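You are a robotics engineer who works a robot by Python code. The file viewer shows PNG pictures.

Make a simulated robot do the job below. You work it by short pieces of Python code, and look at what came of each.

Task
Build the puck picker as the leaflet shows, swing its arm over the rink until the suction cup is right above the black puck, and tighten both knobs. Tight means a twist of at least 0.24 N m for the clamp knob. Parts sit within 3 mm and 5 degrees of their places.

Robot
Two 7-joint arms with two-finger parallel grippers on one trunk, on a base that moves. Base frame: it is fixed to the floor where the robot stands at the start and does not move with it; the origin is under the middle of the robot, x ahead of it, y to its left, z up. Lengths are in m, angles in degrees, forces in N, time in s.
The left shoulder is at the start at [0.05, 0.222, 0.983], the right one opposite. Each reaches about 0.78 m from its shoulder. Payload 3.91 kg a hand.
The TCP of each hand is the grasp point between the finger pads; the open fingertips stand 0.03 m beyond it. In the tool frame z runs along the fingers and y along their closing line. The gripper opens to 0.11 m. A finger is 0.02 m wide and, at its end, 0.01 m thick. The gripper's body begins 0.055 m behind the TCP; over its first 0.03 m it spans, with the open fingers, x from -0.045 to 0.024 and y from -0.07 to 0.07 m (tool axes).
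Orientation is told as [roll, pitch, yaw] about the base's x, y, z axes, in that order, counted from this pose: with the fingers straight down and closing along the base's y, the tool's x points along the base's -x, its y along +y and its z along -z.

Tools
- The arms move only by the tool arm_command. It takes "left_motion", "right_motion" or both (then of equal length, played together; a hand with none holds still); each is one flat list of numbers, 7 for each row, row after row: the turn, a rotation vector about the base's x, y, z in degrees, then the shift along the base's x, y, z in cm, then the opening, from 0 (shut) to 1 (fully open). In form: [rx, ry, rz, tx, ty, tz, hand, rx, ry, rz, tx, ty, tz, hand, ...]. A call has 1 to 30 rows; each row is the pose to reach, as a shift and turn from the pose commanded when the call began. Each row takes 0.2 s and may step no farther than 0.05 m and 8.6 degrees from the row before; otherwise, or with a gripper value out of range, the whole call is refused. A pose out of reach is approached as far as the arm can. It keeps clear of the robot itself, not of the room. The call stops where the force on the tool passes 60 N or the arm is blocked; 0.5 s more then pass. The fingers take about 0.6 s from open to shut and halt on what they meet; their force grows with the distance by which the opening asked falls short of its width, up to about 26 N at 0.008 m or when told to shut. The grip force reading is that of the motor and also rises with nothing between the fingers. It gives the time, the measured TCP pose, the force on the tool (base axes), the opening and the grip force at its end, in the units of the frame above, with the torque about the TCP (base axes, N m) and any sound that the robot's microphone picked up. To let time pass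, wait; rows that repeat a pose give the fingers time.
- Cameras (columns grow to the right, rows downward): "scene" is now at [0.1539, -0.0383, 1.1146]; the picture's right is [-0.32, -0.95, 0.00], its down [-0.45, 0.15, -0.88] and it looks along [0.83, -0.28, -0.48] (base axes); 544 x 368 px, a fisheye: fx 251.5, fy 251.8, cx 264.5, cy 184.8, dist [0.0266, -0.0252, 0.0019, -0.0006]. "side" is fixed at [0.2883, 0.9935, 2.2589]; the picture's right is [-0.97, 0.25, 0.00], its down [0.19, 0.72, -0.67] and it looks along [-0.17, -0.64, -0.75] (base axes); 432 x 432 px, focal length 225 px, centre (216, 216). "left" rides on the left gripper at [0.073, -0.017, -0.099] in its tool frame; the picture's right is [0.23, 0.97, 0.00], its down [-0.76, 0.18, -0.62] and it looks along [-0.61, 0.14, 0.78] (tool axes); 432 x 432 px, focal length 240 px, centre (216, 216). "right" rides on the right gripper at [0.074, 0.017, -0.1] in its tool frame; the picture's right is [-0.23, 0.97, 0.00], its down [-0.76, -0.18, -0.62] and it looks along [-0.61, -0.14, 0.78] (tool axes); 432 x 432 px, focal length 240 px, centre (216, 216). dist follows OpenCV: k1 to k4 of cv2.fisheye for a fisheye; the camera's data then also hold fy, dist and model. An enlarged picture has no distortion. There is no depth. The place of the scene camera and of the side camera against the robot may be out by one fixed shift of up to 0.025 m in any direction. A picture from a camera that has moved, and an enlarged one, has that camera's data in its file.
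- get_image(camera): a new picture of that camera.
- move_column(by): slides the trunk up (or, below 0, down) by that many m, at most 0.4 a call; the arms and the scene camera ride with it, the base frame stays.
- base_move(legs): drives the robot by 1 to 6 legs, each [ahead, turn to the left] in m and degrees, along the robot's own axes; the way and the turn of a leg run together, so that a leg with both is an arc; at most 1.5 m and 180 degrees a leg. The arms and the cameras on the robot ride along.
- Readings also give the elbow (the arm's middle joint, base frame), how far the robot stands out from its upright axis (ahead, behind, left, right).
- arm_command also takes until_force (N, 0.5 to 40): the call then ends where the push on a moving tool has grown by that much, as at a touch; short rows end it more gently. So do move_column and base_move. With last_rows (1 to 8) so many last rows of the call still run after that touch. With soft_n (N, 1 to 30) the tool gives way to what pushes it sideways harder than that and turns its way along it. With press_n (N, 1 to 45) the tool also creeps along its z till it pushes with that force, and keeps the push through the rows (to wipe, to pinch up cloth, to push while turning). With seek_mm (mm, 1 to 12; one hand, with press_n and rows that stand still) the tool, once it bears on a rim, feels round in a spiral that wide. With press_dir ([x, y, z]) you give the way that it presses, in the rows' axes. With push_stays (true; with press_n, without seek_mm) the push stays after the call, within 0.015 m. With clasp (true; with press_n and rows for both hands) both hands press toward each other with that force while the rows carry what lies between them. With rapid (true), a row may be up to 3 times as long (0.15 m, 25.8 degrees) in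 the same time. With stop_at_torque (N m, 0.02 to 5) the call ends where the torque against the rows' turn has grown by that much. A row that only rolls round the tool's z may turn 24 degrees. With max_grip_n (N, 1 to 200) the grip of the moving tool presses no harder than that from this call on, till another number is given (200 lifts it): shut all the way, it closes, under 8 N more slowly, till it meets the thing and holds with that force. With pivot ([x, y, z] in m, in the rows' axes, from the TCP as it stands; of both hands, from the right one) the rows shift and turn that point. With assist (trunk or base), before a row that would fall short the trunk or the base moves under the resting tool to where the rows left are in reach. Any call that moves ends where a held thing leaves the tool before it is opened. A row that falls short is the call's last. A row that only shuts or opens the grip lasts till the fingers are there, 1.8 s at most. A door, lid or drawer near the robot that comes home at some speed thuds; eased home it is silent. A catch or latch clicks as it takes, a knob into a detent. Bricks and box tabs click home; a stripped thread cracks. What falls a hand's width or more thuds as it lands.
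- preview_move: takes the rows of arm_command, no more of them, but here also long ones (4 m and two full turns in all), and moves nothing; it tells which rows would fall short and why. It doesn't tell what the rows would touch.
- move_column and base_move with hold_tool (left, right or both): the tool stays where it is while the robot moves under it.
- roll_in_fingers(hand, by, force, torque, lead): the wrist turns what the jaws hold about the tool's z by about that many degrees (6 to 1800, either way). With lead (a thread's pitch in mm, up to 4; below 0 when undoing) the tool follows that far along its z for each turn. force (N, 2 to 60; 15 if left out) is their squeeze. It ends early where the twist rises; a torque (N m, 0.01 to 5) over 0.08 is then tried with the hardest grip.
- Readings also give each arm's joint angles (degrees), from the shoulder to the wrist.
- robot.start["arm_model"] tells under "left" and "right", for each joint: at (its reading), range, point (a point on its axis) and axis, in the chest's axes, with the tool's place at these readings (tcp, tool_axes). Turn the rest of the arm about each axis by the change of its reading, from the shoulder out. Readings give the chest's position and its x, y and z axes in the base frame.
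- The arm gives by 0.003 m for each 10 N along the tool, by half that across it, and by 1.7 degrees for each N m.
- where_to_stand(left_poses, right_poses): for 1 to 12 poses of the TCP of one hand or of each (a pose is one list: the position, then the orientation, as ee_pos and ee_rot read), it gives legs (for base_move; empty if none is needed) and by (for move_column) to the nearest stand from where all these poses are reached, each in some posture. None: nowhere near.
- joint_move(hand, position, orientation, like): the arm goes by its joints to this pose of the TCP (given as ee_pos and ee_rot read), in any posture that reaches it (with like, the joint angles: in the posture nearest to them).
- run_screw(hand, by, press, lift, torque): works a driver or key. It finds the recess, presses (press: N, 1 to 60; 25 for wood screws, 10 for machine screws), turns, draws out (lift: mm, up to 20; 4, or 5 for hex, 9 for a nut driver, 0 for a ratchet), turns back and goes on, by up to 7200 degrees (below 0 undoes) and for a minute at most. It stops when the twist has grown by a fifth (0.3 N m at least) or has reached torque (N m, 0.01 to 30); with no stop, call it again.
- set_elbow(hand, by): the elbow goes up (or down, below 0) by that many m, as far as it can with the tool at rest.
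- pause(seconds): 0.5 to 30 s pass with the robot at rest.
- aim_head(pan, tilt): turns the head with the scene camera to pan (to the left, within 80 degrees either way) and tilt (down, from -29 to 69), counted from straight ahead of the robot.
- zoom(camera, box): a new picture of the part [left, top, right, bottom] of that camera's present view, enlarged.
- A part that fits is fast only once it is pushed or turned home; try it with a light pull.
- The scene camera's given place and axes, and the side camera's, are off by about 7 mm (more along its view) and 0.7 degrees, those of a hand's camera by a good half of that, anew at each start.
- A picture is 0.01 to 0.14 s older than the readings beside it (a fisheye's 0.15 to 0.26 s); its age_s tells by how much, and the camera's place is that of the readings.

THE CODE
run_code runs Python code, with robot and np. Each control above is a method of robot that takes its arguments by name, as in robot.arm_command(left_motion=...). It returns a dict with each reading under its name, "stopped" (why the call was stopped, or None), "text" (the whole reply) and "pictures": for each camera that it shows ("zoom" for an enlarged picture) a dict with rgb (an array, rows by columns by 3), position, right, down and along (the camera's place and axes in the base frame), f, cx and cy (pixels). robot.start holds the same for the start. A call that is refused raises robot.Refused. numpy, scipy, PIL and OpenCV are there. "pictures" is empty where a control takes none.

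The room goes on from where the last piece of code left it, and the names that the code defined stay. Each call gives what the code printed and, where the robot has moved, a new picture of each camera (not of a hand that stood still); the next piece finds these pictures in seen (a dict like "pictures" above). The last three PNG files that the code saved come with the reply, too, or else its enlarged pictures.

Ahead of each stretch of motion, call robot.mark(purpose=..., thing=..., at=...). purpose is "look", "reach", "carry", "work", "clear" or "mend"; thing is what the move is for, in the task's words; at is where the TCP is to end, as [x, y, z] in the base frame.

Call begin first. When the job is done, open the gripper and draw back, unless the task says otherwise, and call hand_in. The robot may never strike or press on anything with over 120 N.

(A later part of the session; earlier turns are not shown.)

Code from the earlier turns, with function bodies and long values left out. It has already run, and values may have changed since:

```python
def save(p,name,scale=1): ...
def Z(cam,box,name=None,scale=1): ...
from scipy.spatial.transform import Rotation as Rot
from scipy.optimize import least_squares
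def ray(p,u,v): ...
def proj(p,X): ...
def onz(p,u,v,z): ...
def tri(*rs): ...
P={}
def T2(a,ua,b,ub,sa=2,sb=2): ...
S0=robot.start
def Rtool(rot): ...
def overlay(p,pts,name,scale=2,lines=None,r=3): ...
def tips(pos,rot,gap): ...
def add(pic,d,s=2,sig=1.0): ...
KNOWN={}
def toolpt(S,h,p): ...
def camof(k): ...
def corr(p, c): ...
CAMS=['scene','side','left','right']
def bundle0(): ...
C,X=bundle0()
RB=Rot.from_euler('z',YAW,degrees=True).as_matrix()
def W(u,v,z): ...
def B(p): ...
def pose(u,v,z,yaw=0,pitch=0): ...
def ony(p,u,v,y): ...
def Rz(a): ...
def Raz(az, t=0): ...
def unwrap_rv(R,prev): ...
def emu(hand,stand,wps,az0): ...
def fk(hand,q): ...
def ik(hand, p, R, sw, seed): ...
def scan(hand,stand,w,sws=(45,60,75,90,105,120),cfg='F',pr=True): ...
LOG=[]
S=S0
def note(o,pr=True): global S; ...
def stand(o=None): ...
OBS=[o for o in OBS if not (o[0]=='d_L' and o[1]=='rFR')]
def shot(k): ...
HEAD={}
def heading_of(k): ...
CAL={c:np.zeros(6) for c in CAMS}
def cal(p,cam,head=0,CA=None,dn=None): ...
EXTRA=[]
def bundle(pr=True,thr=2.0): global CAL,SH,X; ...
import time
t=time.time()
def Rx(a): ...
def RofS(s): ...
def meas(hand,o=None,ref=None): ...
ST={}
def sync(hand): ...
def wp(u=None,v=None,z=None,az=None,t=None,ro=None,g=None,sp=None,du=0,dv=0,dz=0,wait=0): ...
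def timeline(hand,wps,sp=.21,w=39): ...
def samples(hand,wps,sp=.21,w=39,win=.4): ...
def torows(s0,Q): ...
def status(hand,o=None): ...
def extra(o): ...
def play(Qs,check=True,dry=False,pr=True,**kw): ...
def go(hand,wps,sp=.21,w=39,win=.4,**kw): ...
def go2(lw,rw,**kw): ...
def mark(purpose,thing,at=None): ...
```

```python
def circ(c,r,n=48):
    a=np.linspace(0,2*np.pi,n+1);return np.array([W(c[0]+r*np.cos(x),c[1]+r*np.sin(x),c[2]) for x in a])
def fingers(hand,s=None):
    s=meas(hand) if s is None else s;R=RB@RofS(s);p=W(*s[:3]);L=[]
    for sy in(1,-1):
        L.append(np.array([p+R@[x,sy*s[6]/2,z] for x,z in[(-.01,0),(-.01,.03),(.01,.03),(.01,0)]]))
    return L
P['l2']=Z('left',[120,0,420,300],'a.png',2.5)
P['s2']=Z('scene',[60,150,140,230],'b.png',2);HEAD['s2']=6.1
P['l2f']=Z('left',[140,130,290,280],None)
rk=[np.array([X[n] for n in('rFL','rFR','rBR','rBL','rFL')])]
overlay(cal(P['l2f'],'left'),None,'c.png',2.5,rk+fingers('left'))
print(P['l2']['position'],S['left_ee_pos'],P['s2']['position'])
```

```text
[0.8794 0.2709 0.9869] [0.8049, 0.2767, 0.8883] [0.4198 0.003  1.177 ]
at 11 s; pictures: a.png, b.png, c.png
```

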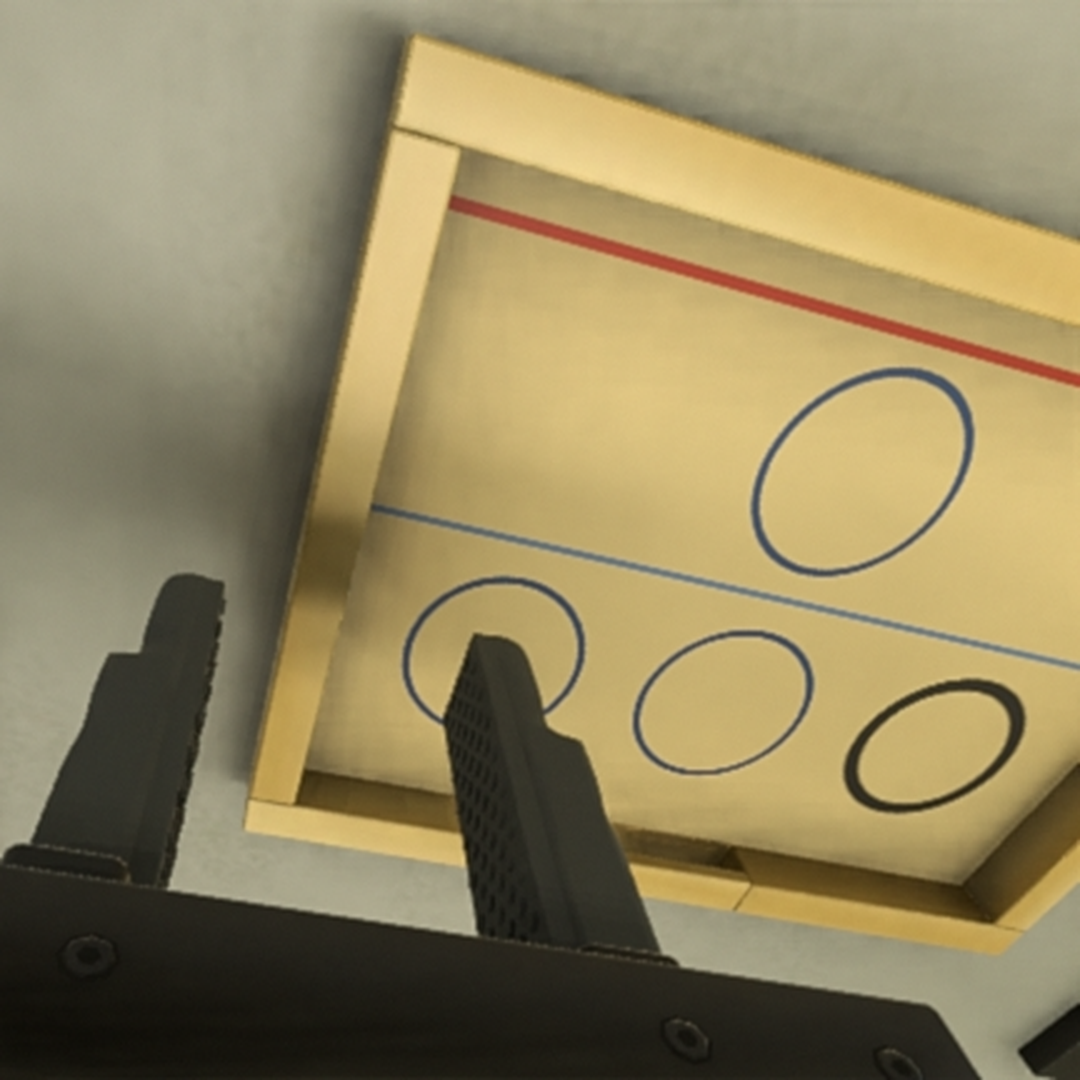

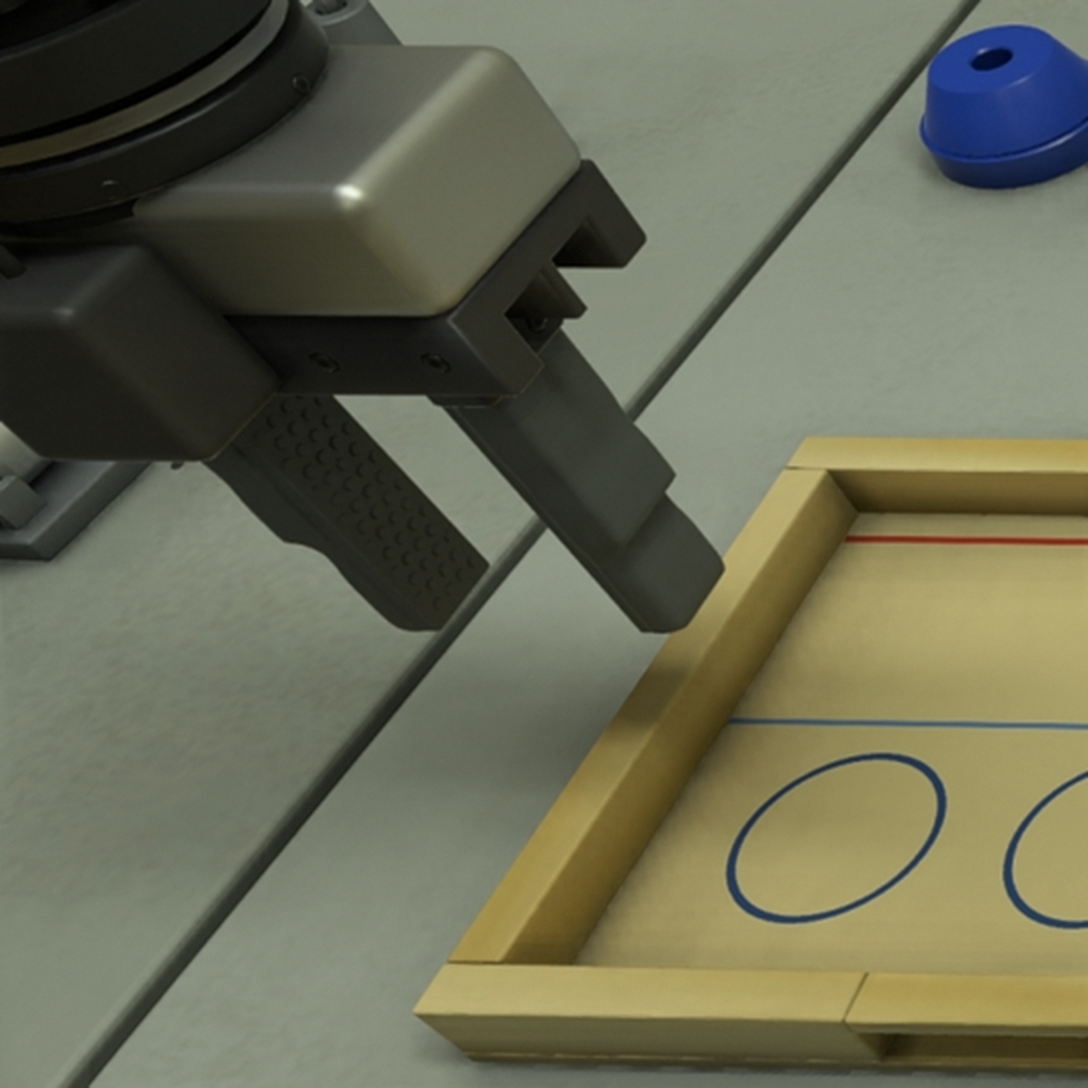

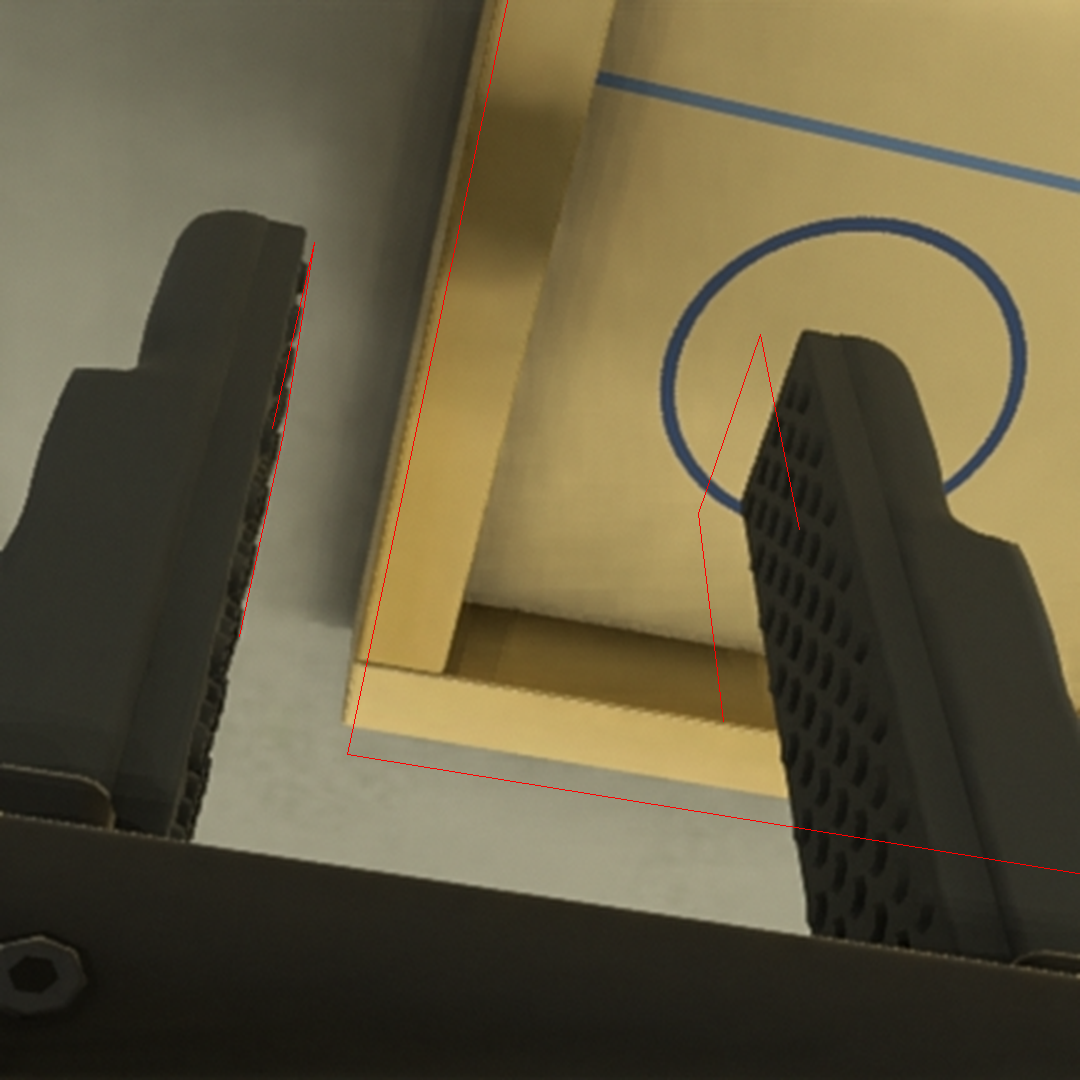

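```python
from scipy.ndimage import map_coordinates,gaussian_filter
# ---- picture bookkeeping
RD={}  # picture -> readings at that time
for k in P: RD[k]=S0 if (k[1]in'_0') else (LOG[2] if k[1]=='1' else LOG[-1])
def heading_of(k):
    a=RD[k]['chest axes'][0];return np.degrees(np.arctan2(a[1],a[0]))
def shoot(name,cam,box,file=None,scale=None):
    P[name]=Z(cam,[int(round(b)) for b in box]);RD[name]=S
    if file: save(P[name],file,scale or (2 if cam=='scene' else 2.5))
    return P[name]
def Q(k): 
    return cal(P[k],camof(k),heading_of(k),dn=SH.get(shot(k)) if USE_SH else None)
USE_SH=True
def mountnom(hand):
    ps=[];Rs=[];seen_=set()
    for k in P:
        if camof(k)==hand and shot(k) not in seen_:
            seen_.add(shot(k));o=RD[k];R=Rtool(o[hand+'_ee_rot'])
            ps.append(R.T@(P[k]['position']-o[hand+'_ee_pos']));Rs.append(R.T@np.stack([P[k]['right'],P[k]['down'],P[k]['along']],1))
    return np.array(ps),Rot.from_matrix(Rs)
for h in('left','right'):
    ps,Rs=mountnom(h);print(h,ps,Rs.as_euler('xyz',degrees=True))
# ---- circle fit on a horizontal plane (bench coordinates)
def sample(q,pts,sig=.7):
    key='_g%g'%sig
    im=gaussian_filter(q['rgb'].astype(float),(sig,sig,0))
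    uv=proj(q,pts.reshape(-1,3))-.5+PIXC
    out=np.stack([map_coordinates(im[...,c],[uv[:,1],uv[:,0]],order=1,cval=np.nan) for c in range(3)],-1)
    return out.reshape(pts.shape[:-1]+(3,))
PIXC=0.0
def fitcirc(q,c,r,mode='edge',rng=.003,arcs=None,fixr=False,it=3,n=90,Rm=None,tm=None):
    Rm=RB if Rm is None else Rm; tm=np.zeros(3) if tm is None else tm
    c=np.array(c,float);a=np.linspace(0,360,n,endpoint=False)
    if arcs: a=a[np.any([((a-a0)%360)<=((a1-a0)%360) for a0,a1 in arcs],0)]
    d=np.stack([np.cos(np.radians(a)),np.sin(np.radians(a)),0*a],1)
    for i in range(it):
        s=np.linspace(-rng,rng,61);pts=c+d[:,None,:]*(r+s)[None,:,None]
        v=sample(q,pts@Rm.T+tm)
        if mode=='ring': sc=-v.sum(-1);sc=sc-np.nanmedian(sc,1,keepdims=True)
        else:
            g=np.gradient(v,axis=1)
            sc=np.linalg.norm(g,axis=-1) if mode=='edge' else (g.sum(-1) if mode=='up' else -g.sum(-1))
        ok=~np.isnan(sc).any(1);sc=np.nan_to_num(sc)
        j=sc.argmax(1);pk=sc.max(1)
        wv=np.clip(sc-.6*pk[:,None],0,None)*(np.abs(np.arange(61)[None]-j[:,None])<(25 if mode=='ring' else 10))
        ss=(wv*s).sum(1)/(wv.sum(1)+1e-9);ok&=pk>.25*np.median(pk[ok])
        e=(c+d*(r+ss)[:,None])[ok]
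        f=least_squares(lambda x:(np.linalg.norm(e[:,:2]-x[:2],axis=1)-(r if fixr else x[2]))*1e3,[c[0],c[1],r],loss='cauchy',f_scale=.15,x_scale=1e-3)
        c[:2]=f.x[:2];r=r if fixr else f.x[2];rng=max(rng*.6,.001)
    return c,r,float(np.median(np.abs(f.fun))),e
def addc(k,n,r,mode='edge',z=None,**kw):
    global OBS
    q=Q(k);c=B(X[n]);
    if z is not None:c[2]=z
    c2,r2,e,pts=fitcirc(q,c,r,mode,**kw)
    uv=proj(q,W(*c2))[0]
    OBS=[o for o in OBS if not(o[0]==k and o[1]==n)]+[(k,n,uv[0],uv[1],.5)]
    print(k,n,((c2-c)*1e3)[:2].round(2),'r',round(r2*1e3,2),'res',round(e,3))
for k in('s1_rink','l1_rink','s_L','d_L','l2'):
    for n in('cB','cL','cM','cK'): addc(k,n,.0235,'ring',rng=.006)
```

```text
left [[ 0.0721 -0.0169 -0.0985]
 [ 0.0738 -0.0159 -0.0964]
 [ 0.0726 -0.0159 -0.0989]] [[-38.5262  -0.0789  76.8636]
 [-38.4972   0.0089  77.05  ]
 [-38.3776  -0.0624  76.8486]]
right [[ 0.0733  0.0167 -0.1018]
 [ 0.0733  0.0182 -0.1018]] [[-38.6243   0.0635 103.1628]
 [-38.5236  -0.0502 103.1196]]
s1_rink cB [ 0.54 -0.02] r 22.48 res 0.018
s1_rink cL [0.68 0.09] r 22.47 res 0.021
s1_rink cM [0.63 0.14] r 22.47 res 0.013
s1_rink cK [ 0.5  -0.01] r 21.45 res 0.024
l1_rink cB [0.57 0.2 ] r 22.5 res 0.036
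l1_rink cL [0.64 0.18] r 22.47 res 0.033
l1_rink cM [0.6  0.31] r 22.49 res 0.022
l1_rink cK [0.59 0.28] r 21.47 res 0.031
s_L cB [0.49 0.13] r 22.46 res 0.055
s_L cL [0.48 0.11] r 22.47 res 0.051
s_L cM [0.39 0.17] r 22.44 res 0.045
s_L cK [-0.01 -0.1 ] r 21.42 res 0.067
d_L cB [ 1.05 -0.31] r 22.4 res 0.143
d_L cL [ 1.27 -0.09] r 22.46 res 0.144
d_L cM [1.26 0.03] r 22.46 res 0.182
d_L cK [0.97 0.37] r 21.42 res 0.134
l2 cB [5.41 0.83] r 22.44 res 0.025
l2 cL [5.64 0.84] r 22.44 res 0.023
l2 cM [5.81 1.24] r 22.4 res 0.029
l2 cK [6.23 2.09] r 21.31 res 0.035
at 11 s; pictures: none, as the robot has not moved
```

```python
MNT={'left':(np.array([.073,-.0167,-.0988]),Rot.from_euler('xyz',[-38.5,0,76.9],degrees=True).as_matrix()),
     'right':(np.array([.0736,.0172,-.1002]),Rot.from_euler('xyz',[-38.55,0,103.12],degrees=True).as_matrix())}
def axes(p):
    A=np.stack([p['right'],p['down'],p['along']],1);U,_,Vt=np.linalg.svd(A);return U@Vt
def fused(k):
    h=camof(k);o=RD[k];R1=Rtool(o[h+'_ee_rot']);R2=axes(P[k])@MNT[h][1].T
    R=Rot.from_matrix([R1,R2]).mean().as_matrix()
    return .65*np.array(o[h+'_ee_pos'])+.35*(P[k]['position']-R@MNT[h][0]),R
def basepose(k):
    if camof(k) in MNT:
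        p,R=fused(k);return p+R@MNT[camof(k)][0],R@MNT[camof(k)][1]
    return P[k]['position'],axes(P[k])
def withpose(p,pos,A):
    q=dict(p);q['position']=pos;q['right'],q['down'],q['along']=A.T;return q
def Q(k,sh=True):
    pos,A=basepose(k);c=CAL[camof(k)]+(SH.get(shot(k),0) if sh else 0)
    pos=pos+A@c[:3]
    if camof(k)=='scene':pos=pos+Rz(heading_of(k))@CAL['shift']
    return withpose(P[k],pos,A@Rot.from_rotvec(c[3:]).as_matrix())
def QT(k):
    # the hand camera in its tool frame
    pos,A=MNT[camof(k)];c=CAL[camof(k)]
    return withpose(P[k],pos+A@c[:3],A@Rot.from_rotvec(c[3:]).as_matrix())
OBS=[o for o in OBS if o[1] not in KNOWN and not(o[0]=='s_L' and o[1]=='rFR')]
FOBS=[]
def addf(k,hand,d,s):
    for n,(u,v) in d.items(): FOBS.append((k,hand,1 if n[0]=='p' else -1,1 if n[1]=='n' else -1,u/s,v/s))
addf('s_fr','right',{'mf':(438,984),'pn':(275,1012),'mn':(497,991)},2)
addf('s_fl','left',{'pf':(641,1018),'pn':(610,1036),'mn':(998,996)},2)
addf('r0','right',{'mn':(68,322),'mf':(114,408),'pn':(750,172),'pf':(748,285)},2)
addf('r1_plate','right',{'pn':(671,520),'pf':(668,632)},2);addf('r1_R','right',{'mn':(656,708),'mf':(722,831)},2)
addf('l0','left',{'mn':(391,293),'mf':(392,382)},2);addf('l1_rink','left',{'pn':(797,476),'pf':(736,590)},2);addf('l1_plate','left',{'mn':(523,619),'mf':(524,728)},2)
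addf('l2f','left',{'mn':(305,228),'pn':(803,331),'pf':(743,508)},2.5)
addf('s2','left',{'mn':(490,565),'mf':(440,629),'pf':(641,631)},2)
add('l2',{'rBL':(413,35),'rFL':(245,829),'rFR':(1001,955)},2.5,1.5)
add('s2',{'rBL':(806,437),'rFL':(414,1013),'cone':(991,58)})
addc('s2','cL',.0225,'ring')
for n in list(X):
    if n in KNOWN: del X[n]
KNOWN={};FG=np.array([.002,.01,.03])
GROUPS=[('FL','FR','BL','BR','postbase'),('p1','p2','p3','pK'),('bFL','bFR','bBL','bBR'),('w1','w2','w3','w4'),('rFL','rFR','rBL','rBR'),('cB','cL','cM','cK')]
def bundle(pr=True,thr=2.0):
    global CAL,X,SH,FG,COV
    cnt={}
    for o in OBS: cnt.setdefault(o[1],set()).add(shot(o[0]))
    names=sorted(n for n in cnt if len(cnt[n])>1);ni={n:i for i,n in enumerate(names)}
    ob=[o for o in OBS if o[1] in ni]
    pics=sorted({o[0] for o in ob}|{o[0] for o in FOBS});shots=sorted({shot(k) for k in pics})
    X0=[X[n] if n in X else tri(*[ray(Q(o[0]),o[2],o[3]) for o in ob if o[1]==n])[0] for n in names]
    ns=len(shots);off=30+6*ns
    x=np.concatenate([CAL[c] for c in CAMS]+[CAL['shift'],FG]+[SH.get(s,np.zeros(6)) for s in shots]+[np.ravel(X0)])
    BP={k:basepose(k) for k in pics}
    pk=[o[0] for o in ob]+[o[0] for o in FOBS];no=len(ob)
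    own=np.array([False]*no+[camof(o[0])==o[1] for o in FOBS])
    pos=np.array([MNT[camof(k)][0] if w else BP[k][0] for k,w in zip(pk,own)]);A=np.array([MNT[camof(k)][1] if w else BP[k][1] for k,w in zip(pk,own)])
    ci=np.array([CAMS.index(camof(k)) for k in pk]);si=np.array([shots.index(shot(k)) for k in pk])
    Hs=np.array([Rz(heading_of(k))*(camof(k)=='scene') for k in pk])
    ff=np.array([P[k]['f'] for k in pk]);cc=np.array([[P[k]['cx'],P[k]['cy']] for k in pk])
    uv=np.array([o[2:4] for o in ob]+[o[4:6] for o in FOBS])
    sg=np.array([o[4]*.6 for o in ob]+[1.0 if camof(o[0])==o[1] else 1+P[o[0]]['f']*.0008/np.linalg.norm(P[o[0]]['position']-RD[o[0]][o[1]+'_ee_pos']) for o in FOBS])
    pi=np.array([ni[o[1]] for o in ob])
    fR=np.array([np.eye(3) if camof(o[0])==o[1] else Rtool(RD[o[0]][o[1]+'_ee_rot']) for o in FOBS]);fp=np.array([np.zeros(3) if camof(o[0])==o[1] else RD[o[0]][o[1]+'_ee_pos'] for o in FOBS])
    fs=np.array([[o[3],o[2],RD[o[0]][o[1]+'_finger_gap']] for o in FOBS])
    gi=[[ni[n] for n in g if n in ni] for g in GROUPS];gi=[g for g in gi if len(g)>1]
    ssig=np.array([[.0008]*3+[.0006]*3 if s[0]=='scene' else [.0005]*3+[.0009]*3 for s in shots])
    def res(x):
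        CA=x[:24].reshape(4,6);D=x[30:off].reshape(-1,6);XX=x[off:].reshape(-1,3);g=x[27:30]
        c=CA[ci]+D[si]*(~own)[:,None]
        loc=np.stack([fs[:,0]*g[1],fs[:,1]*(fs[:,2]/2+g[0]),g[2]+0*fs[:,0]],1)
        pts=np.vstack([XX[pi],fp+np.einsum('nij,nj->ni',fR,loc)])
        d=np.einsum('nji,nj->ni',A,pts-pos-Hs@x[24:27])-c[:,:3]
        w=c[:,3:];d=d-np.cross(w,d)+.5*np.cross(w,np.cross(w,d))
        r=(cc+ff[:,None]*d[:,:2]/d[:,2:]-uv)/sg[:,None]
        pri=[CA[0]/([.005,.005,.01]+[.01]*3),x[24:27]/.015,CA[1]/([.02]*3+[.01]*3),(CA[2:]/([.003,.003,.006]+[.006]*3)).ravel(),(D/ssig).ravel(),(g-[.001,.01,.03])/[.003,.002,.002]]
        for q in gi: pri.append((XX[q,2]-XX[q,2].mean())/.0002)
        pri.append((XX[ni['posttop']]-XX[ni['postbase']])[:2]/.0003)
        if EXTRA:
            dd=dict(zip(names,XX));dd['_FG']=g
            for f in EXTRA: pri.append(np.atleast_1d(f(dd)))
        return np.concatenate([r.ravel()]+pri)
    for it in range(6):
        r=res(x);J=np.empty((len(r),len(x)))
        for j in range(len(x)):
            y=x.copy();y[j]+=1e-6;J[:,j]=(res(y)-r)/1e-6
        w=np.ones(len(r));w[:2*len(pk)]=1/np.sqrt(1+(r[:2*len(pk)]/2.5)**2)
        H=(J*w[:,None]).T@(J*w[:,None]);dx=-np.linalg.solve(H,(J*w[:,None]).T@(r*w));x=x+dx
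        if np.abs(dx).max()<2e-5:break
    sd=np.sqrt(np.diag(np.linalg.inv(H)))
    CAL={c:x[6*i:6*i+6] for i,c in enumerate(CAMS)};CAL['shift']=x[24:27];FG=x[27:30]
    SH=dict(zip(shots,x[30:off].reshape(-1,6)));X.update(dict(zip(names,x[off:].reshape(-1,3))));COV=dict(zip(names,sd[off:].reshape(-1,3)))
    r=res(x)[:2*len(pk)].reshape(-1,2)
    if pr:
        print('rms',np.sqrt((r**2).mean()).round(3),[(o[:2] if len(o)==5 else o[:4],(rr*s).round(1)) for o,rr,s in zip(ob+FOBS,r,sg) if np.abs(rr).max()>thr*1.5])
        for i,c in enumerate(CAMS): print(c,(CAL[c][:3]*1000).round(2),np.degrees(CAL[c][3:]).round(3),'+-',(sd[6*i:6*i+3]*1e3).round(1))
        print('shift',CAL['shift']*1000,'finger',FG*1e3,sd[27:30]*1e3)
        if pr>1:
            for k in shots: print(k[0],np.array(k[1:4]),(SH[k][:3]*1000).round(1),np.degrees(SH[k][3:]).round(2))
def show(*ns):
    for n in (ns or sorted(X)): print(n,B(X[n]),(COV[n]*1e3).round(1) if n in COV else '')
SH={}
t=time.time();bundle(2);print(time.time()-t);show()
```

```text
s2 cL [1.03 0.82] r 22.49 res 0.017
rms 0.677 [(('l2f', 'left', -1, 1), array([5.2, 1.3])), (('l2f', 'left', 1, -1), array([-3.1, -3.7]))]
scene [ -0.54  -3.9  -19.61] [-0.293 -0.406  0.564] +- [4.7 2.8 3.2]
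side [-10.68  -5.72  -8.5 ] [ 0.084 -0.241  0.272] +- [2.9 3.4 2.5]
left [  0.33   0.05 -10.37] [-0.05   0.027  0.35 ] +- [0.3 1.  1.4]
right [-1.85  2.2   4.24] [-0.123 -0.603 -0.097] +- [0.3 1.  1.4]
shift [ 7.1035 -5.1054 12.5123] finger [ 1.6834  9.519  31.4629] [0.1876 0.0906 1.6322]
left [ 0.2687 -0.0154  1.2181] [0.3 0.3 0. ] [-0.04  0.03  0.01]
left [0.5488 0.0403 1.3177] [ 0.3 -0.4  0.1] [ 0.03 -0.01  0.02]
left [0.8794 0.2709 0.9869] [ 0.1 -0.   0.2] [ 0.   -0.   -0.01]
right [ 0.2235 -0.2556  1.2345] [-0.1 -0.1  0.2] [ 0.02 -0.01  0.02]
right [ 0.5302 -0.2037  1.3346] [-0.3  0.2  0.5] [-0.03 -0.01 -0.03]
scene [ 0.1539 -0.0383  1.1146] [-0.4  0.4 -0.2] [-0.01 -0.01  0.  ]
scene [0.4198 0.003  1.177 ] [0.1 0.1 0.2] [-0.    0.01  0.  ]
scene [0.4198 0.003  1.1779] [ 0.3 -0.6 -0.1] [ 0.02  0.   -0.  ]
side [0.2883 0.9935 2.2589] [-0. -0. -0.] [ 0. -0.  0.]
1.5251803398132324
BL [0.8287 0.2095 0.8094] [0.7 0.4 1.7]
BR [ 0.8269 -0.0895  0.8094] [0.8 0.6 1.7]
FL [0.5304 0.2107 0.8093] [0.4 0.4 1.7]
FR [ 0.5291 -0.0876  0.8094] [0.5 0.5 1.7]
bBL [0.7281 0.1893 0.8172] [0.6 0.4 1.7]
bBR [ 0.7273 -0.0683  0.8171] [0.6 0.5 1.7]
bFL [0.5412 0.1899 0.8172] [0.4 0.4 1.7]
bFR [ 0.5398 -0.0667  0.8173] [0.5 0.5 1.7]
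bush [ 0.8923 -0.2455  0.8374] [0.9 0.8 1.8]
cB [0.7124 0.4131 0.8015] [0.4 0.4 1.7]
cK [0.6512 0.3462 0.8015] [0.4 0.3 1.7]
cL [0.6472 0.4762 0.8014] [0.4 0.4 1.7]
cM [0.6492 0.4112 0.8015] [0.4 0.3 1.7]
cone [0.9171 0.5547 0.8272] [1.  0.6 1.8]
cw [0.8287 0.3224 0.8299] [0.7 0.4 1.7]
fabig [0.9953 0.3094 0.8245] [1.2 0.5 1.8]
fasmall [0.9957 0.1948 0.8241] [1.2 0.5 1.8]
fit [0.9237 0.1495 0.8376] [1.  0.5 1.8]
knobL [1.0695 0.5507 0.8175] [1.2 0.6 1.8]
knobR [ 0.8918 -0.1205  0.8178] [0.8 0.7 1.8]
p1 [ 0.817  -0.1716  0.8083] [0.8 0.7 1.8]
p2 [ 0.8002 -0.3994  0.8083] [0.8 1.  1.8]
p3 [ 0.6995 -0.4244  0.8083] [0.8 1.1 1.8]
pK [1.0017 0.0684 0.8084] [1.  0.6 1.8]
postbase [0.7841 0.0604 0.8094] [0.6 0.4 1.7]
posttop [0.7841 0.0605 0.9429] [0.6 0.4 1.7]
qpin [ 0.8911 -0.3251  0.9656] [0.9 0.9 1.8]
rBL [0.7582 0.5346 0.8189] [0.5 0.4 1.7]
rBR [0.7653 0.2952 0.819 ] [0.6 0.4 1.7]
rFL [0.5888 0.5285 0.8188] [0.5 0.5 1.7]
rFR [0.5965 0.2897 0.8189] [0.5 0.4 1.7]
screwL [0.8104 0.1903 0.8114] [0.7 0.4 1.8]
screwR [ 0.8082 -0.07    0.812 ] [0.7 0.6 1.8]
sleeve [0.8985 0.4684 0.8474] [0.9 0.5 1.8]
stud [1.0576 0.404  0.877 ] [1.2 0.5 1.8]
tailpin [1.057  0.2227 0.8332] [1.3 0.6 1.8]
uahub [1.0571 0.2887 0.8278] [1.3 0.6 1.8]
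w1 [ 0.743  -0.1497  0.8145] [0.7 0.6 1.7]
w2 [ 0.7427 -0.2099  0.8145] [0.7 0.7 1.7]
w3 [ 0.7423 -0.2698  0.8145] [0.7 0.7 1.8]
w4 [ 0.742  -0.3303  0.8146] [0.7 0.8 1.8]
at 11 s; pictures: none, as the robot has not moved
```

```python
mark('reach','rink',(.6736,.5259,.8358))
go('left',[wp(.6736,.5259,.86,1.8,g=.032,sp=.12),wp(z=.8358,g=.026,sp=.08)])
def grip(hand,g,**kw):
    q=ST[hand].copy();q[6]=g
    return play({hand:q[None]},check=False,**kw)
grip('left',0)
mark('carry','rink',(.634,.175,.846))
go('left',[wp(dz=.045,sp=.1)])
```

```text
>> None ["left joints allow a turn about the tool's z of: [180.0, -160.0]"]
left t 12.4 at [0.6722 0.5264 0.8343] [1.8 0.1 0. ] err [-1.4  0.5 -1.5] gap 0.0264 gripF 0.1 F [-0.1 -1.   0.2] M [-0.   -0.02 -0.01] 
   q [103.3, 25.1, -126.9, 69.3, -65.8, 66.3, 11.7] elbow [0.406 0.555 1.131] chest z 1.0817
  >> None ["left joints allow a turn about the tool's z of: [180.0, -160.0]"]
left t 12.9 at [0.6722 0.5264 0.8344] [1.8 0.1 0. ] err [-1.4  0.5 -1.4] gap 0.0118 gripF 25.9 F [-0.1  0.7 -0.1] M [0.01 0.   0.03] 
   q [103.3, 25.1, -126.9, 69.3, -65.8, 66.3, 11.6] elbow [0.406 0.555 1.131] chest z 1.0817
  >> None ["left joints allow a turn about the tool's z of: [180.0, -160.0]"]
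left t 14.5 at [0.6722 0.5264 0.8815] [1.7 0.  0.3] err [-1.4  0.5  0.7] gap 0.0118 gripF 26.0 F [ 0.5 -0.2 -1.6] M [ 0.18  0.01 -0.01] 
   q [108.2, 26.0, -125.3, 70.8, -64.7, 71.3, 12.0] elbow [0.399 0.557 1.154] chest z 1.0817
at 15 s; pictures: scene, left, side
```

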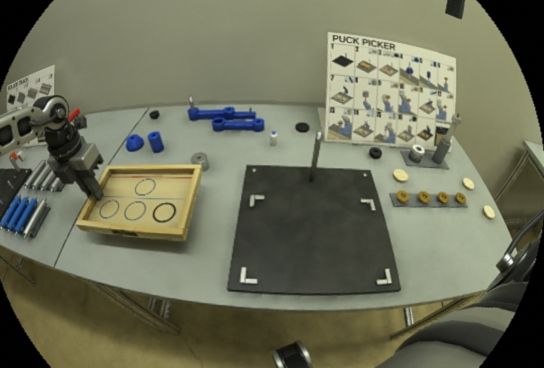

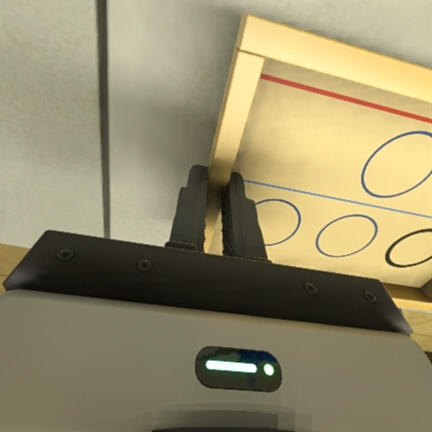

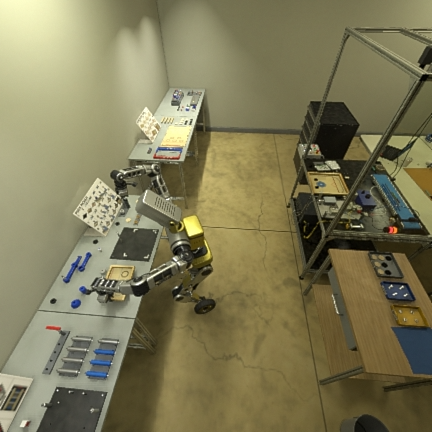

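```python
rc=np.mean([B(X[n]) for n in('rFL','rFR','rBL','rBR')],0);rc[2]=B(X['cM'])[2]
RING={n:Rz(-1.8)@(B(X[n])-rc) for n in('cB','cL','cM','cK')};print(RING)
RING={'cB':np.array([.035,0,0]),'cL':np.array([-.028,.065,0]),'cM':np.array([-.028,0,0]),'cK':np.array([-.028,-.065,0])}
def rinkfit(pics,c0,yaw0,rng=.008,rings=None,tilt0=(0,0)):
    x=np.r_[c0,np.radians(tilt0),np.radians(yaw0)]
    for it in range(3):
        Rm=RB@Rot.from_rotvec(x[3:]).as_matrix();tm=W(*x[:3]);data=[]
        for k in pics:
            q=Q(k)
            for n in (rings or RING):
                r0=.0215 if n=='cK' else .0225
                try: c,r,e,pts=fitcirc(q,RING[n],r0,'ring',rng=rng,Rm=Rm,tm=tm)
                except Exception as ex: continue
                good=np.abs(np.linalg.norm(pts[:,:2]-c[:2],axis=1)-r)<.0003
                if e<.15 and good.sum()>25: data.append((q['position'],pts[good]@Rm.T+tm-q['position'],n,r0))
        def res(x):
            Rm=RB@Rot.from_rotvec(x[3:]).as_matrix();tm=W(*x[:3]);out=[]
            for o,d,n,r0 in data:
                oo=Rm.T@(o-tm);dd=d@Rm;p=oo+dd*(-oo[2]/dd[:,2:])
                out.append((np.linalg.norm(p[:,:2]-RING[n][:2],axis=1)-r0)*1e3)
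            return np.concatenate(out)
        f=least_squares(res,x,x_scale=.001,loss='soft_l1',f_scale=.1);x=f.x;rng=.003
    print(pics,len(data),'centre',x[:3].round(4),'rot',np.degrees(x[3:]).round(2),'res',np.abs(f.fun).mean().round(3))
    return x
shoot('s3','scene',[72,150,212,250],'a.png');shoot('l3','left',[200,60,432,292])
x=rinkfit(['s3'],rc+[0,0,.043],1.8);x=rinkfit(['l3'],x[:3],1.8);x=rinkfit(['s3','l3'],x[:3],1.8)
x=rinkfit(['s1_rink'],rc,1.8);x=rinkfit(['l2'],rc,1.8)
```

```text
{'cB': array([ 0.0352,  0.    , -0.    ]), 'cL': array([-0.028 ,  0.0651, -0.    ]), 'cM': array([-0.028 ,  0.0001,  0.    ]), 'cK': array([-0.0281, -0.0649, -0.    ])}
['s3'] 4 centre [0.6766 0.4112 0.8482] rot [ 0.28 -0.14  1.67] res 0.078
code28:40: RuntimeWarning: All-NaN slice encountered
  if mode=='ring': sc=-v.sum(-1);sc=sc-np.nanmedian(sc,1,keepdims=True)
['l3'] 3 centre [0.6764 0.4128 0.8486] rot [0.46 0.26 1.76] res 0.053
['s3', 'l3'] 7 centre [0.6767 0.4115 0.8478] rot [0.41 0.06 1.85] res 0.33
['s1_rink'] 4 centre [0.6764 0.4112 0.8028] rot [-0.15 -0.08  1.64] res 0.076
['l2'] 4 centre [0.6775 0.4125 0.8021] rot [0.17 0.19 1.64] res 0.075
at 15 s; pictures: a.png
```

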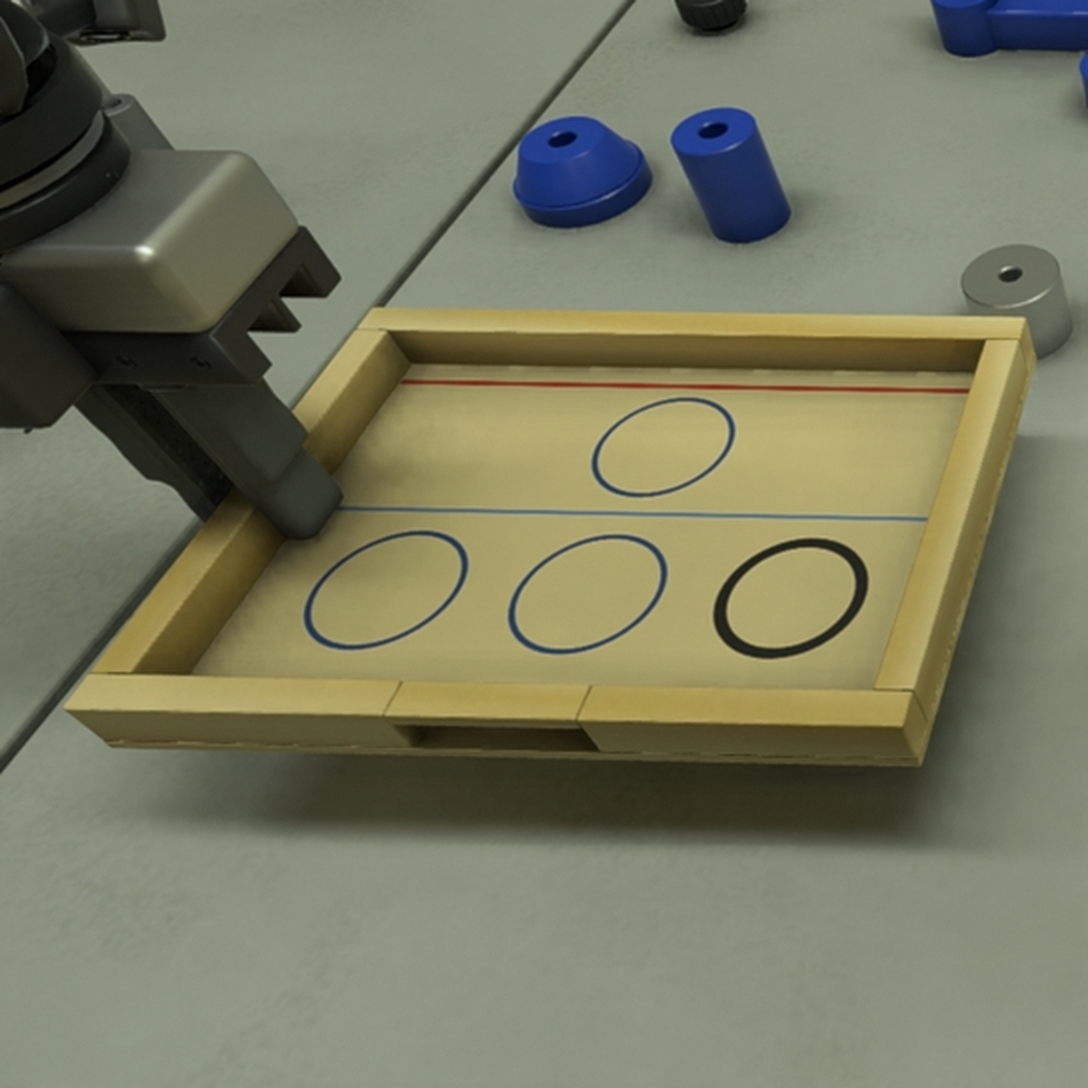

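```python
go('left',[wp(.645,.36,.885,.5,ro=-.3),wp(.635,.175,.875,-.25),wp(z=.859,sp=.08)])
shoot('s4','scene',[222,150,406,302],'a.png');shoot('l4','left',[170,0,432,300],'b.png');shoot('r4','right',[140,0,370,200],'c.png')
```

```text
>> None ["left joints allow a turn about the tool's z of: [230.0, -120.0]"]
left t 17.4 at [0.6347 0.1745 0.8583] [-0.2 -0.1 -0.1] err [-0.3 -0.5 -0.7] gap 0.0118 gripF 26.0 F [ 0.3  0.7 -2.4] M [ 0.2   0.01 -0.01] 
   q [109.9, -10.6, -117.2, 85.0, -64.8, 62.9, 59.3] elbow [0.488 0.389 1.172] chest z 1.0812
at 17 s; pictures: scene, left, side, a.png, b.png, c.png
```

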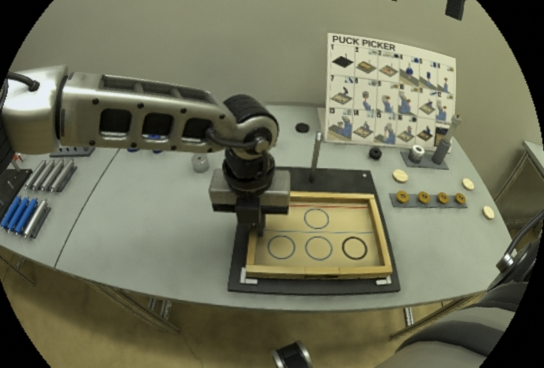

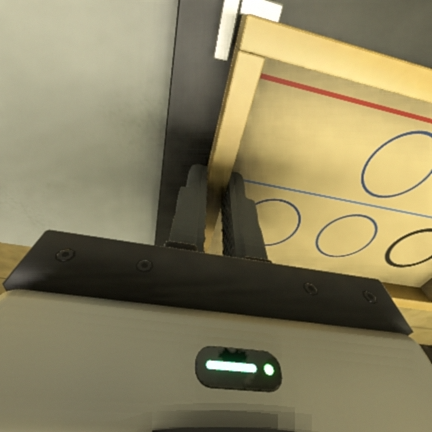

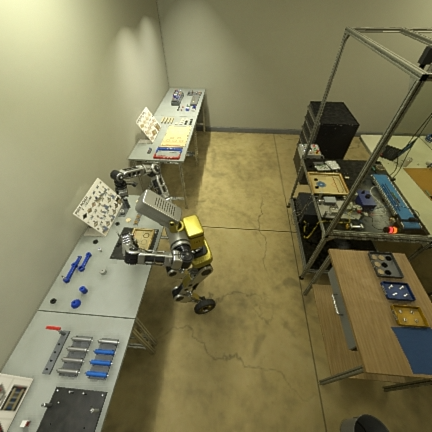

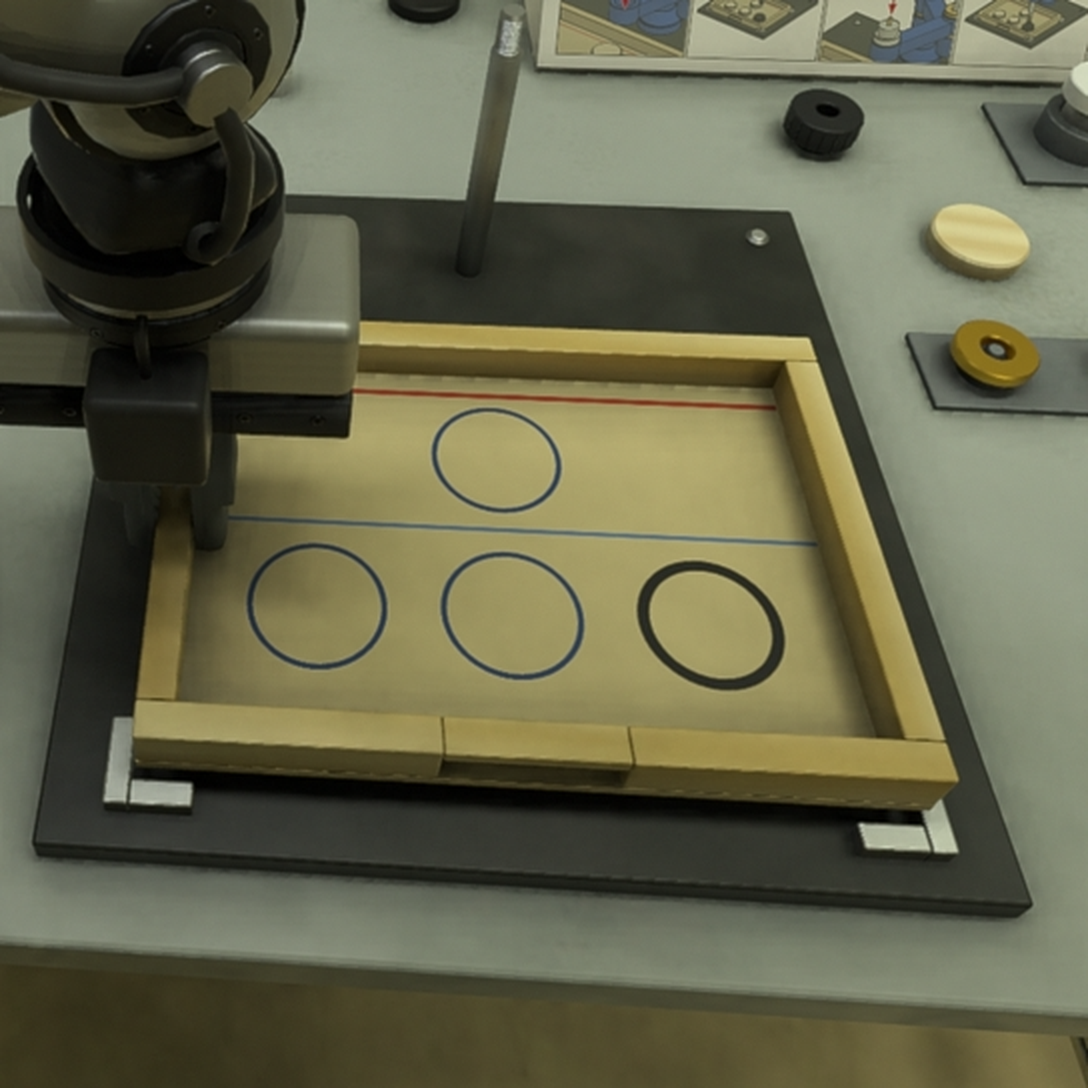

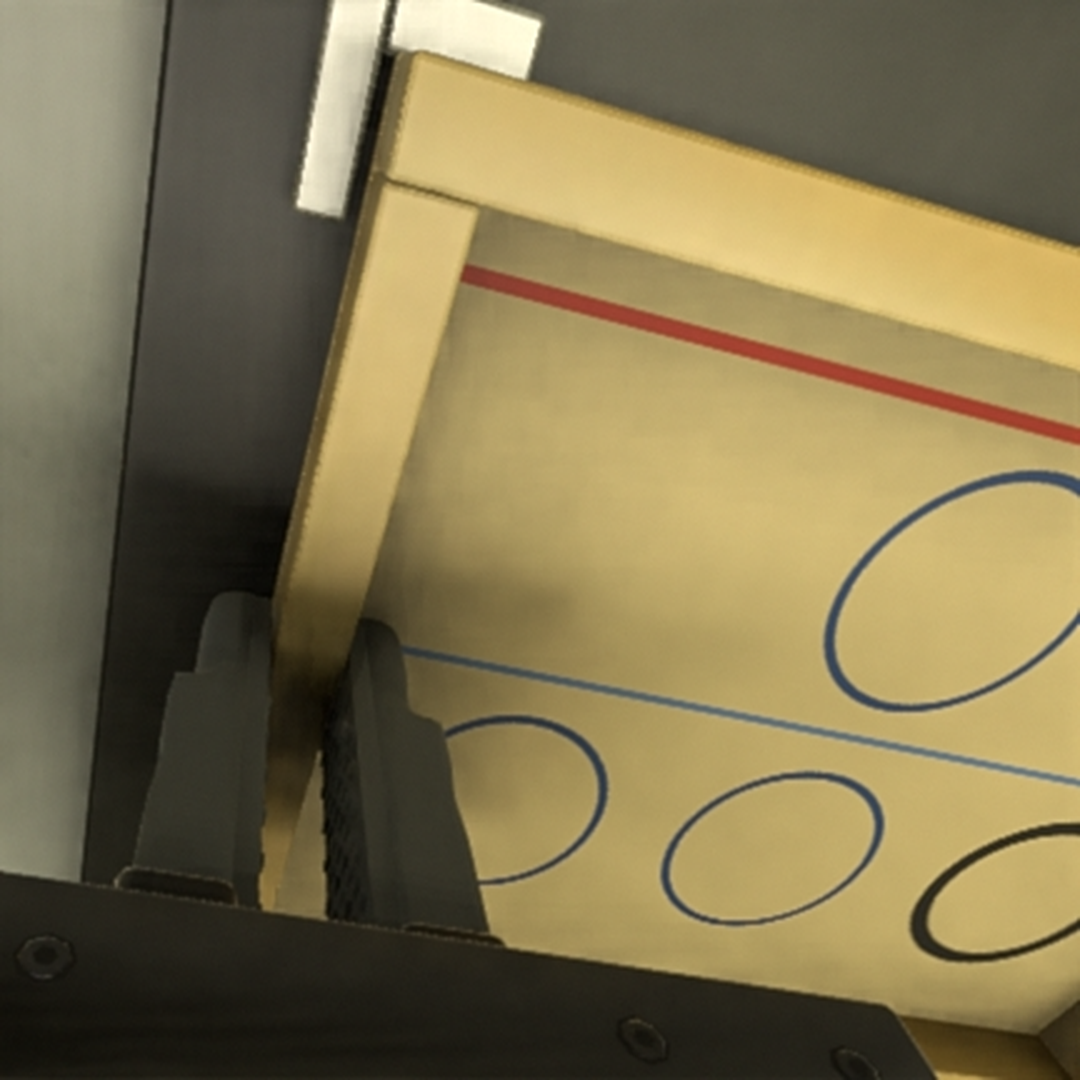

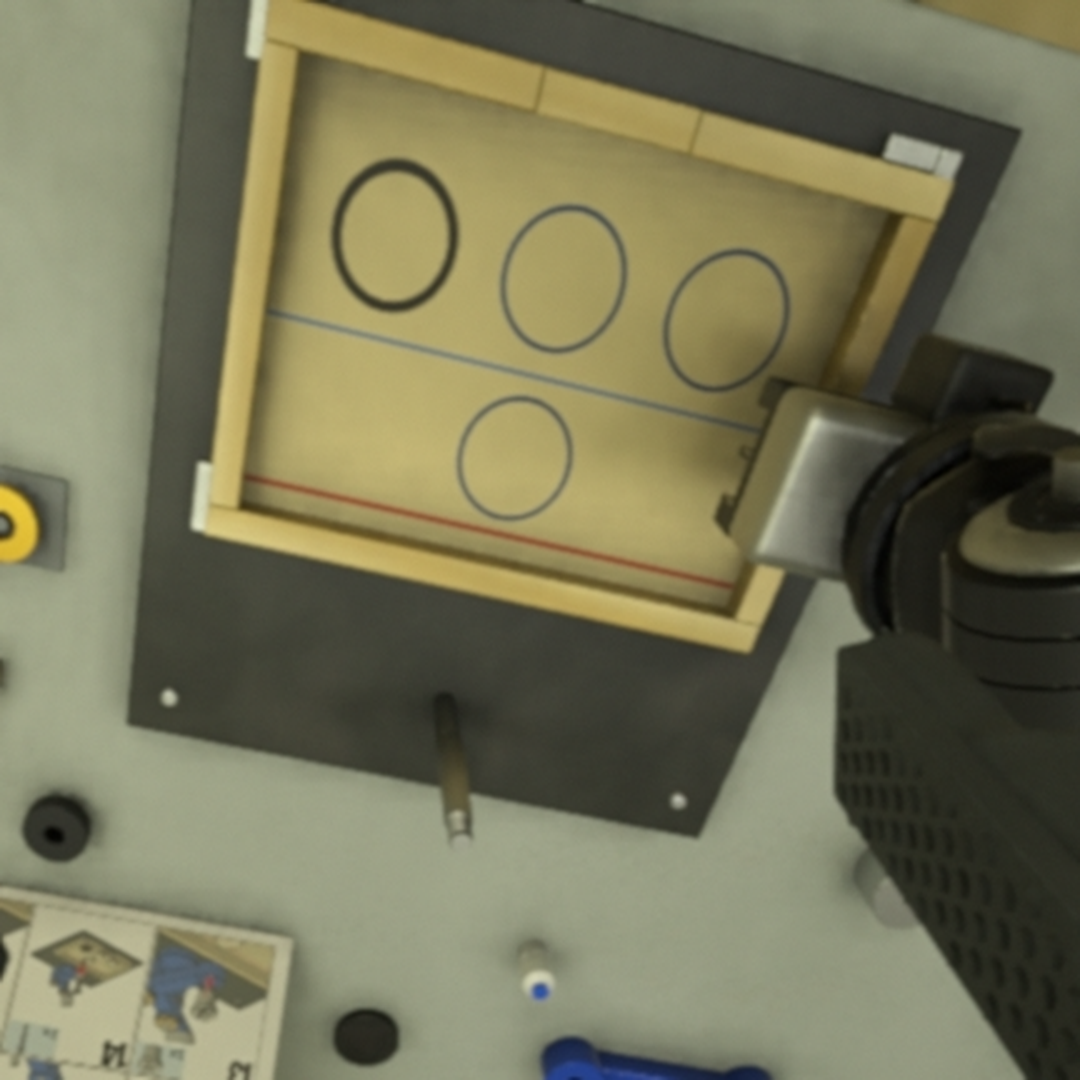

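```python
add('s4',{'FL':(33,843),'FR':(1032,905),'BR':(790,212),'screwR':(757,235),'bFL':(103,803),'bFR':(958,854),'posttop':(513,10),'w1':(995,350),'knobR':(826,110),'p1':(980,235)})
add('r4',{'FL':(1020,130),'BL':(697,837),'BR':(128,723),'screwL':(678,801),'screwR':(169,697),'bFL':(961,153),'bBR':(191,529),'posttop':(460,839),'fit':(540,991),'pK':(366,1037),'knobR':(54,834)},2.5)
bundle()
for ks in (['s4'],['r4'],['l4'],['s4','r4']): x=rinkfit(ks,[.6341,.061,.825],-.3)
zb=B(X['bFL'])[2]
q=Q('s4');print('inner FL',B(onz(q,131/2,780/2,zb)),'inner FR',B(onz(q,920/2,826/2,zb)))
q=Q('s1_plate');print([B(onz(q,u/2,v/2,zb)).round(4) for u,v in[(131,862),(920,908),(181,439),(787,463)]])
print(np.mean([B(X[n]) for n in('bFL','bFR','bBL','bBR')],0));show('bFL','bFR','bBL','bBR')
q=Q('l4');print('l4 bracket inner edge',B(onz(q,345/2.5,217/2.5,zb)),B(onz(q,381/2.5,45/2.5,zb)),'outer',B(onz(q,297/2.5,208/2.5,zb)),'back outer',B(onz(q,543/2.5,18/2.5,zb)))
```

```text
rms 0.67 [(('l2f', 'left', -1, 1), array([5.2, 1.3])), (('l2f', 'left', 1, -1), array([-3. , -3.7]))]
scene [ -0.56  -4.07 -19.53] [-0.286 -0.395  0.565] +- [4.7 2.7 3. ]
side [-10.28  -6.14  -8.52] [ 0.074 -0.252  0.271] +- [2.9 3.4 2.4]
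left [  0.32   0.07 -10.39] [-0.048  0.028  0.352] +- [0.3 1.  1.4]
right [-1.75  2.11  4.21] [-0.159 -0.632 -0.118] +- [0.2 1.  1.4]
shift [ 6.9348 -5.0988 12.3994] finger [ 1.6908  9.5191 31.449 ] [0.1854 0.0905 1.632 ]
['s4'] 4 centre [0.6348 0.0598 0.8269] rot [ 0.05 -0.   -0.13] res 0.077
['r4'] 4 centre [0.6349 0.06   0.8292] rot [-0.07 -0.28 -0.18] res 0.098
['l4'] 4 centre [0.6348 0.0608 0.8262] rot [ 0.29  0.36 -0.23] res 0.071
['s4', 'r4'] 8 centre [0.6349 0.0601 0.8271] rot [ 0.1   0.03 -0.12] res 0.227
inner FL [0.5484 0.1818 0.8173] inner FR [ 0.5473 -0.058   0.8173]
[array([0.5483, 0.182 , 0.8173]), array([ 0.5472, -0.0576,  0.8173]), array([0.7204, 0.181 , 0.8173]), array([ 0.7197, -0.0597,  0.8173])]
[0.634  0.061  0.8172]
bFL [0.5411 0.1898 0.8173] [0.4 0.3 1.7]
bFR [ 0.5397 -0.0667  0.8173] [0.5 0.5 1.7]
bBL [0.7281 0.1893 0.8172] [0.5 0.4 1.7]
bBR [ 0.7273 -0.0683  0.8172] [0.6 0.5 1.7]
l4 bracket inner edge [0.7011 0.1821 0.8173] [0.7204 0.1822 0.8173] outer [0.7006 0.1891 0.8173] back outer [0.7275 0.1626 0.8173]
at 17 s; pictures: none, as the robot has not moved
```

```python
o=go('left',[wp(du=-.0005,dv=.0008,dz=-.003,az=-.37,sp=.02),wp(z=.8425,sp=.025)],until_force=4)
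shoot('s5','scene',[222,150,406,302],'a.png');x=rinkfit(['s5'],[.6341,.061,.814],-.3)
```

```text
>> stopped in row 6 (left hand): the force on the tool changed by as much as was asked; the commanded pose now lies on the row's line, as far along as the tool got ["left joints allow a turn about the tool's z of: [230.0, -120.0]", "stopped in row 6 (left hand): the force on the tool changed by as much as was asked; the commanded pose now lies on the row's line, as far along as the tool got"]
left t 19.1 at [0.6344 0.1758 0.8458] [-0.2  0.  -0.2] err [0. 0. 0.] gap 0.0118 gripF 26.0 F [0.3 0.2 0.2] M [ 0.14 -0.11 -0.03] 
   q [108.7, -10.7, -118.4, 85.2, -66.0, 61.4, 59.7] elbow [0.49  0.391 1.168] chest z 1.0812
['s5'] 4 centre [0.6341 0.0617 0.8143] rot [-0.02 -0.23 -0.21] res 0.077
at 19 s; pictures: scene, left, side, a.png
```

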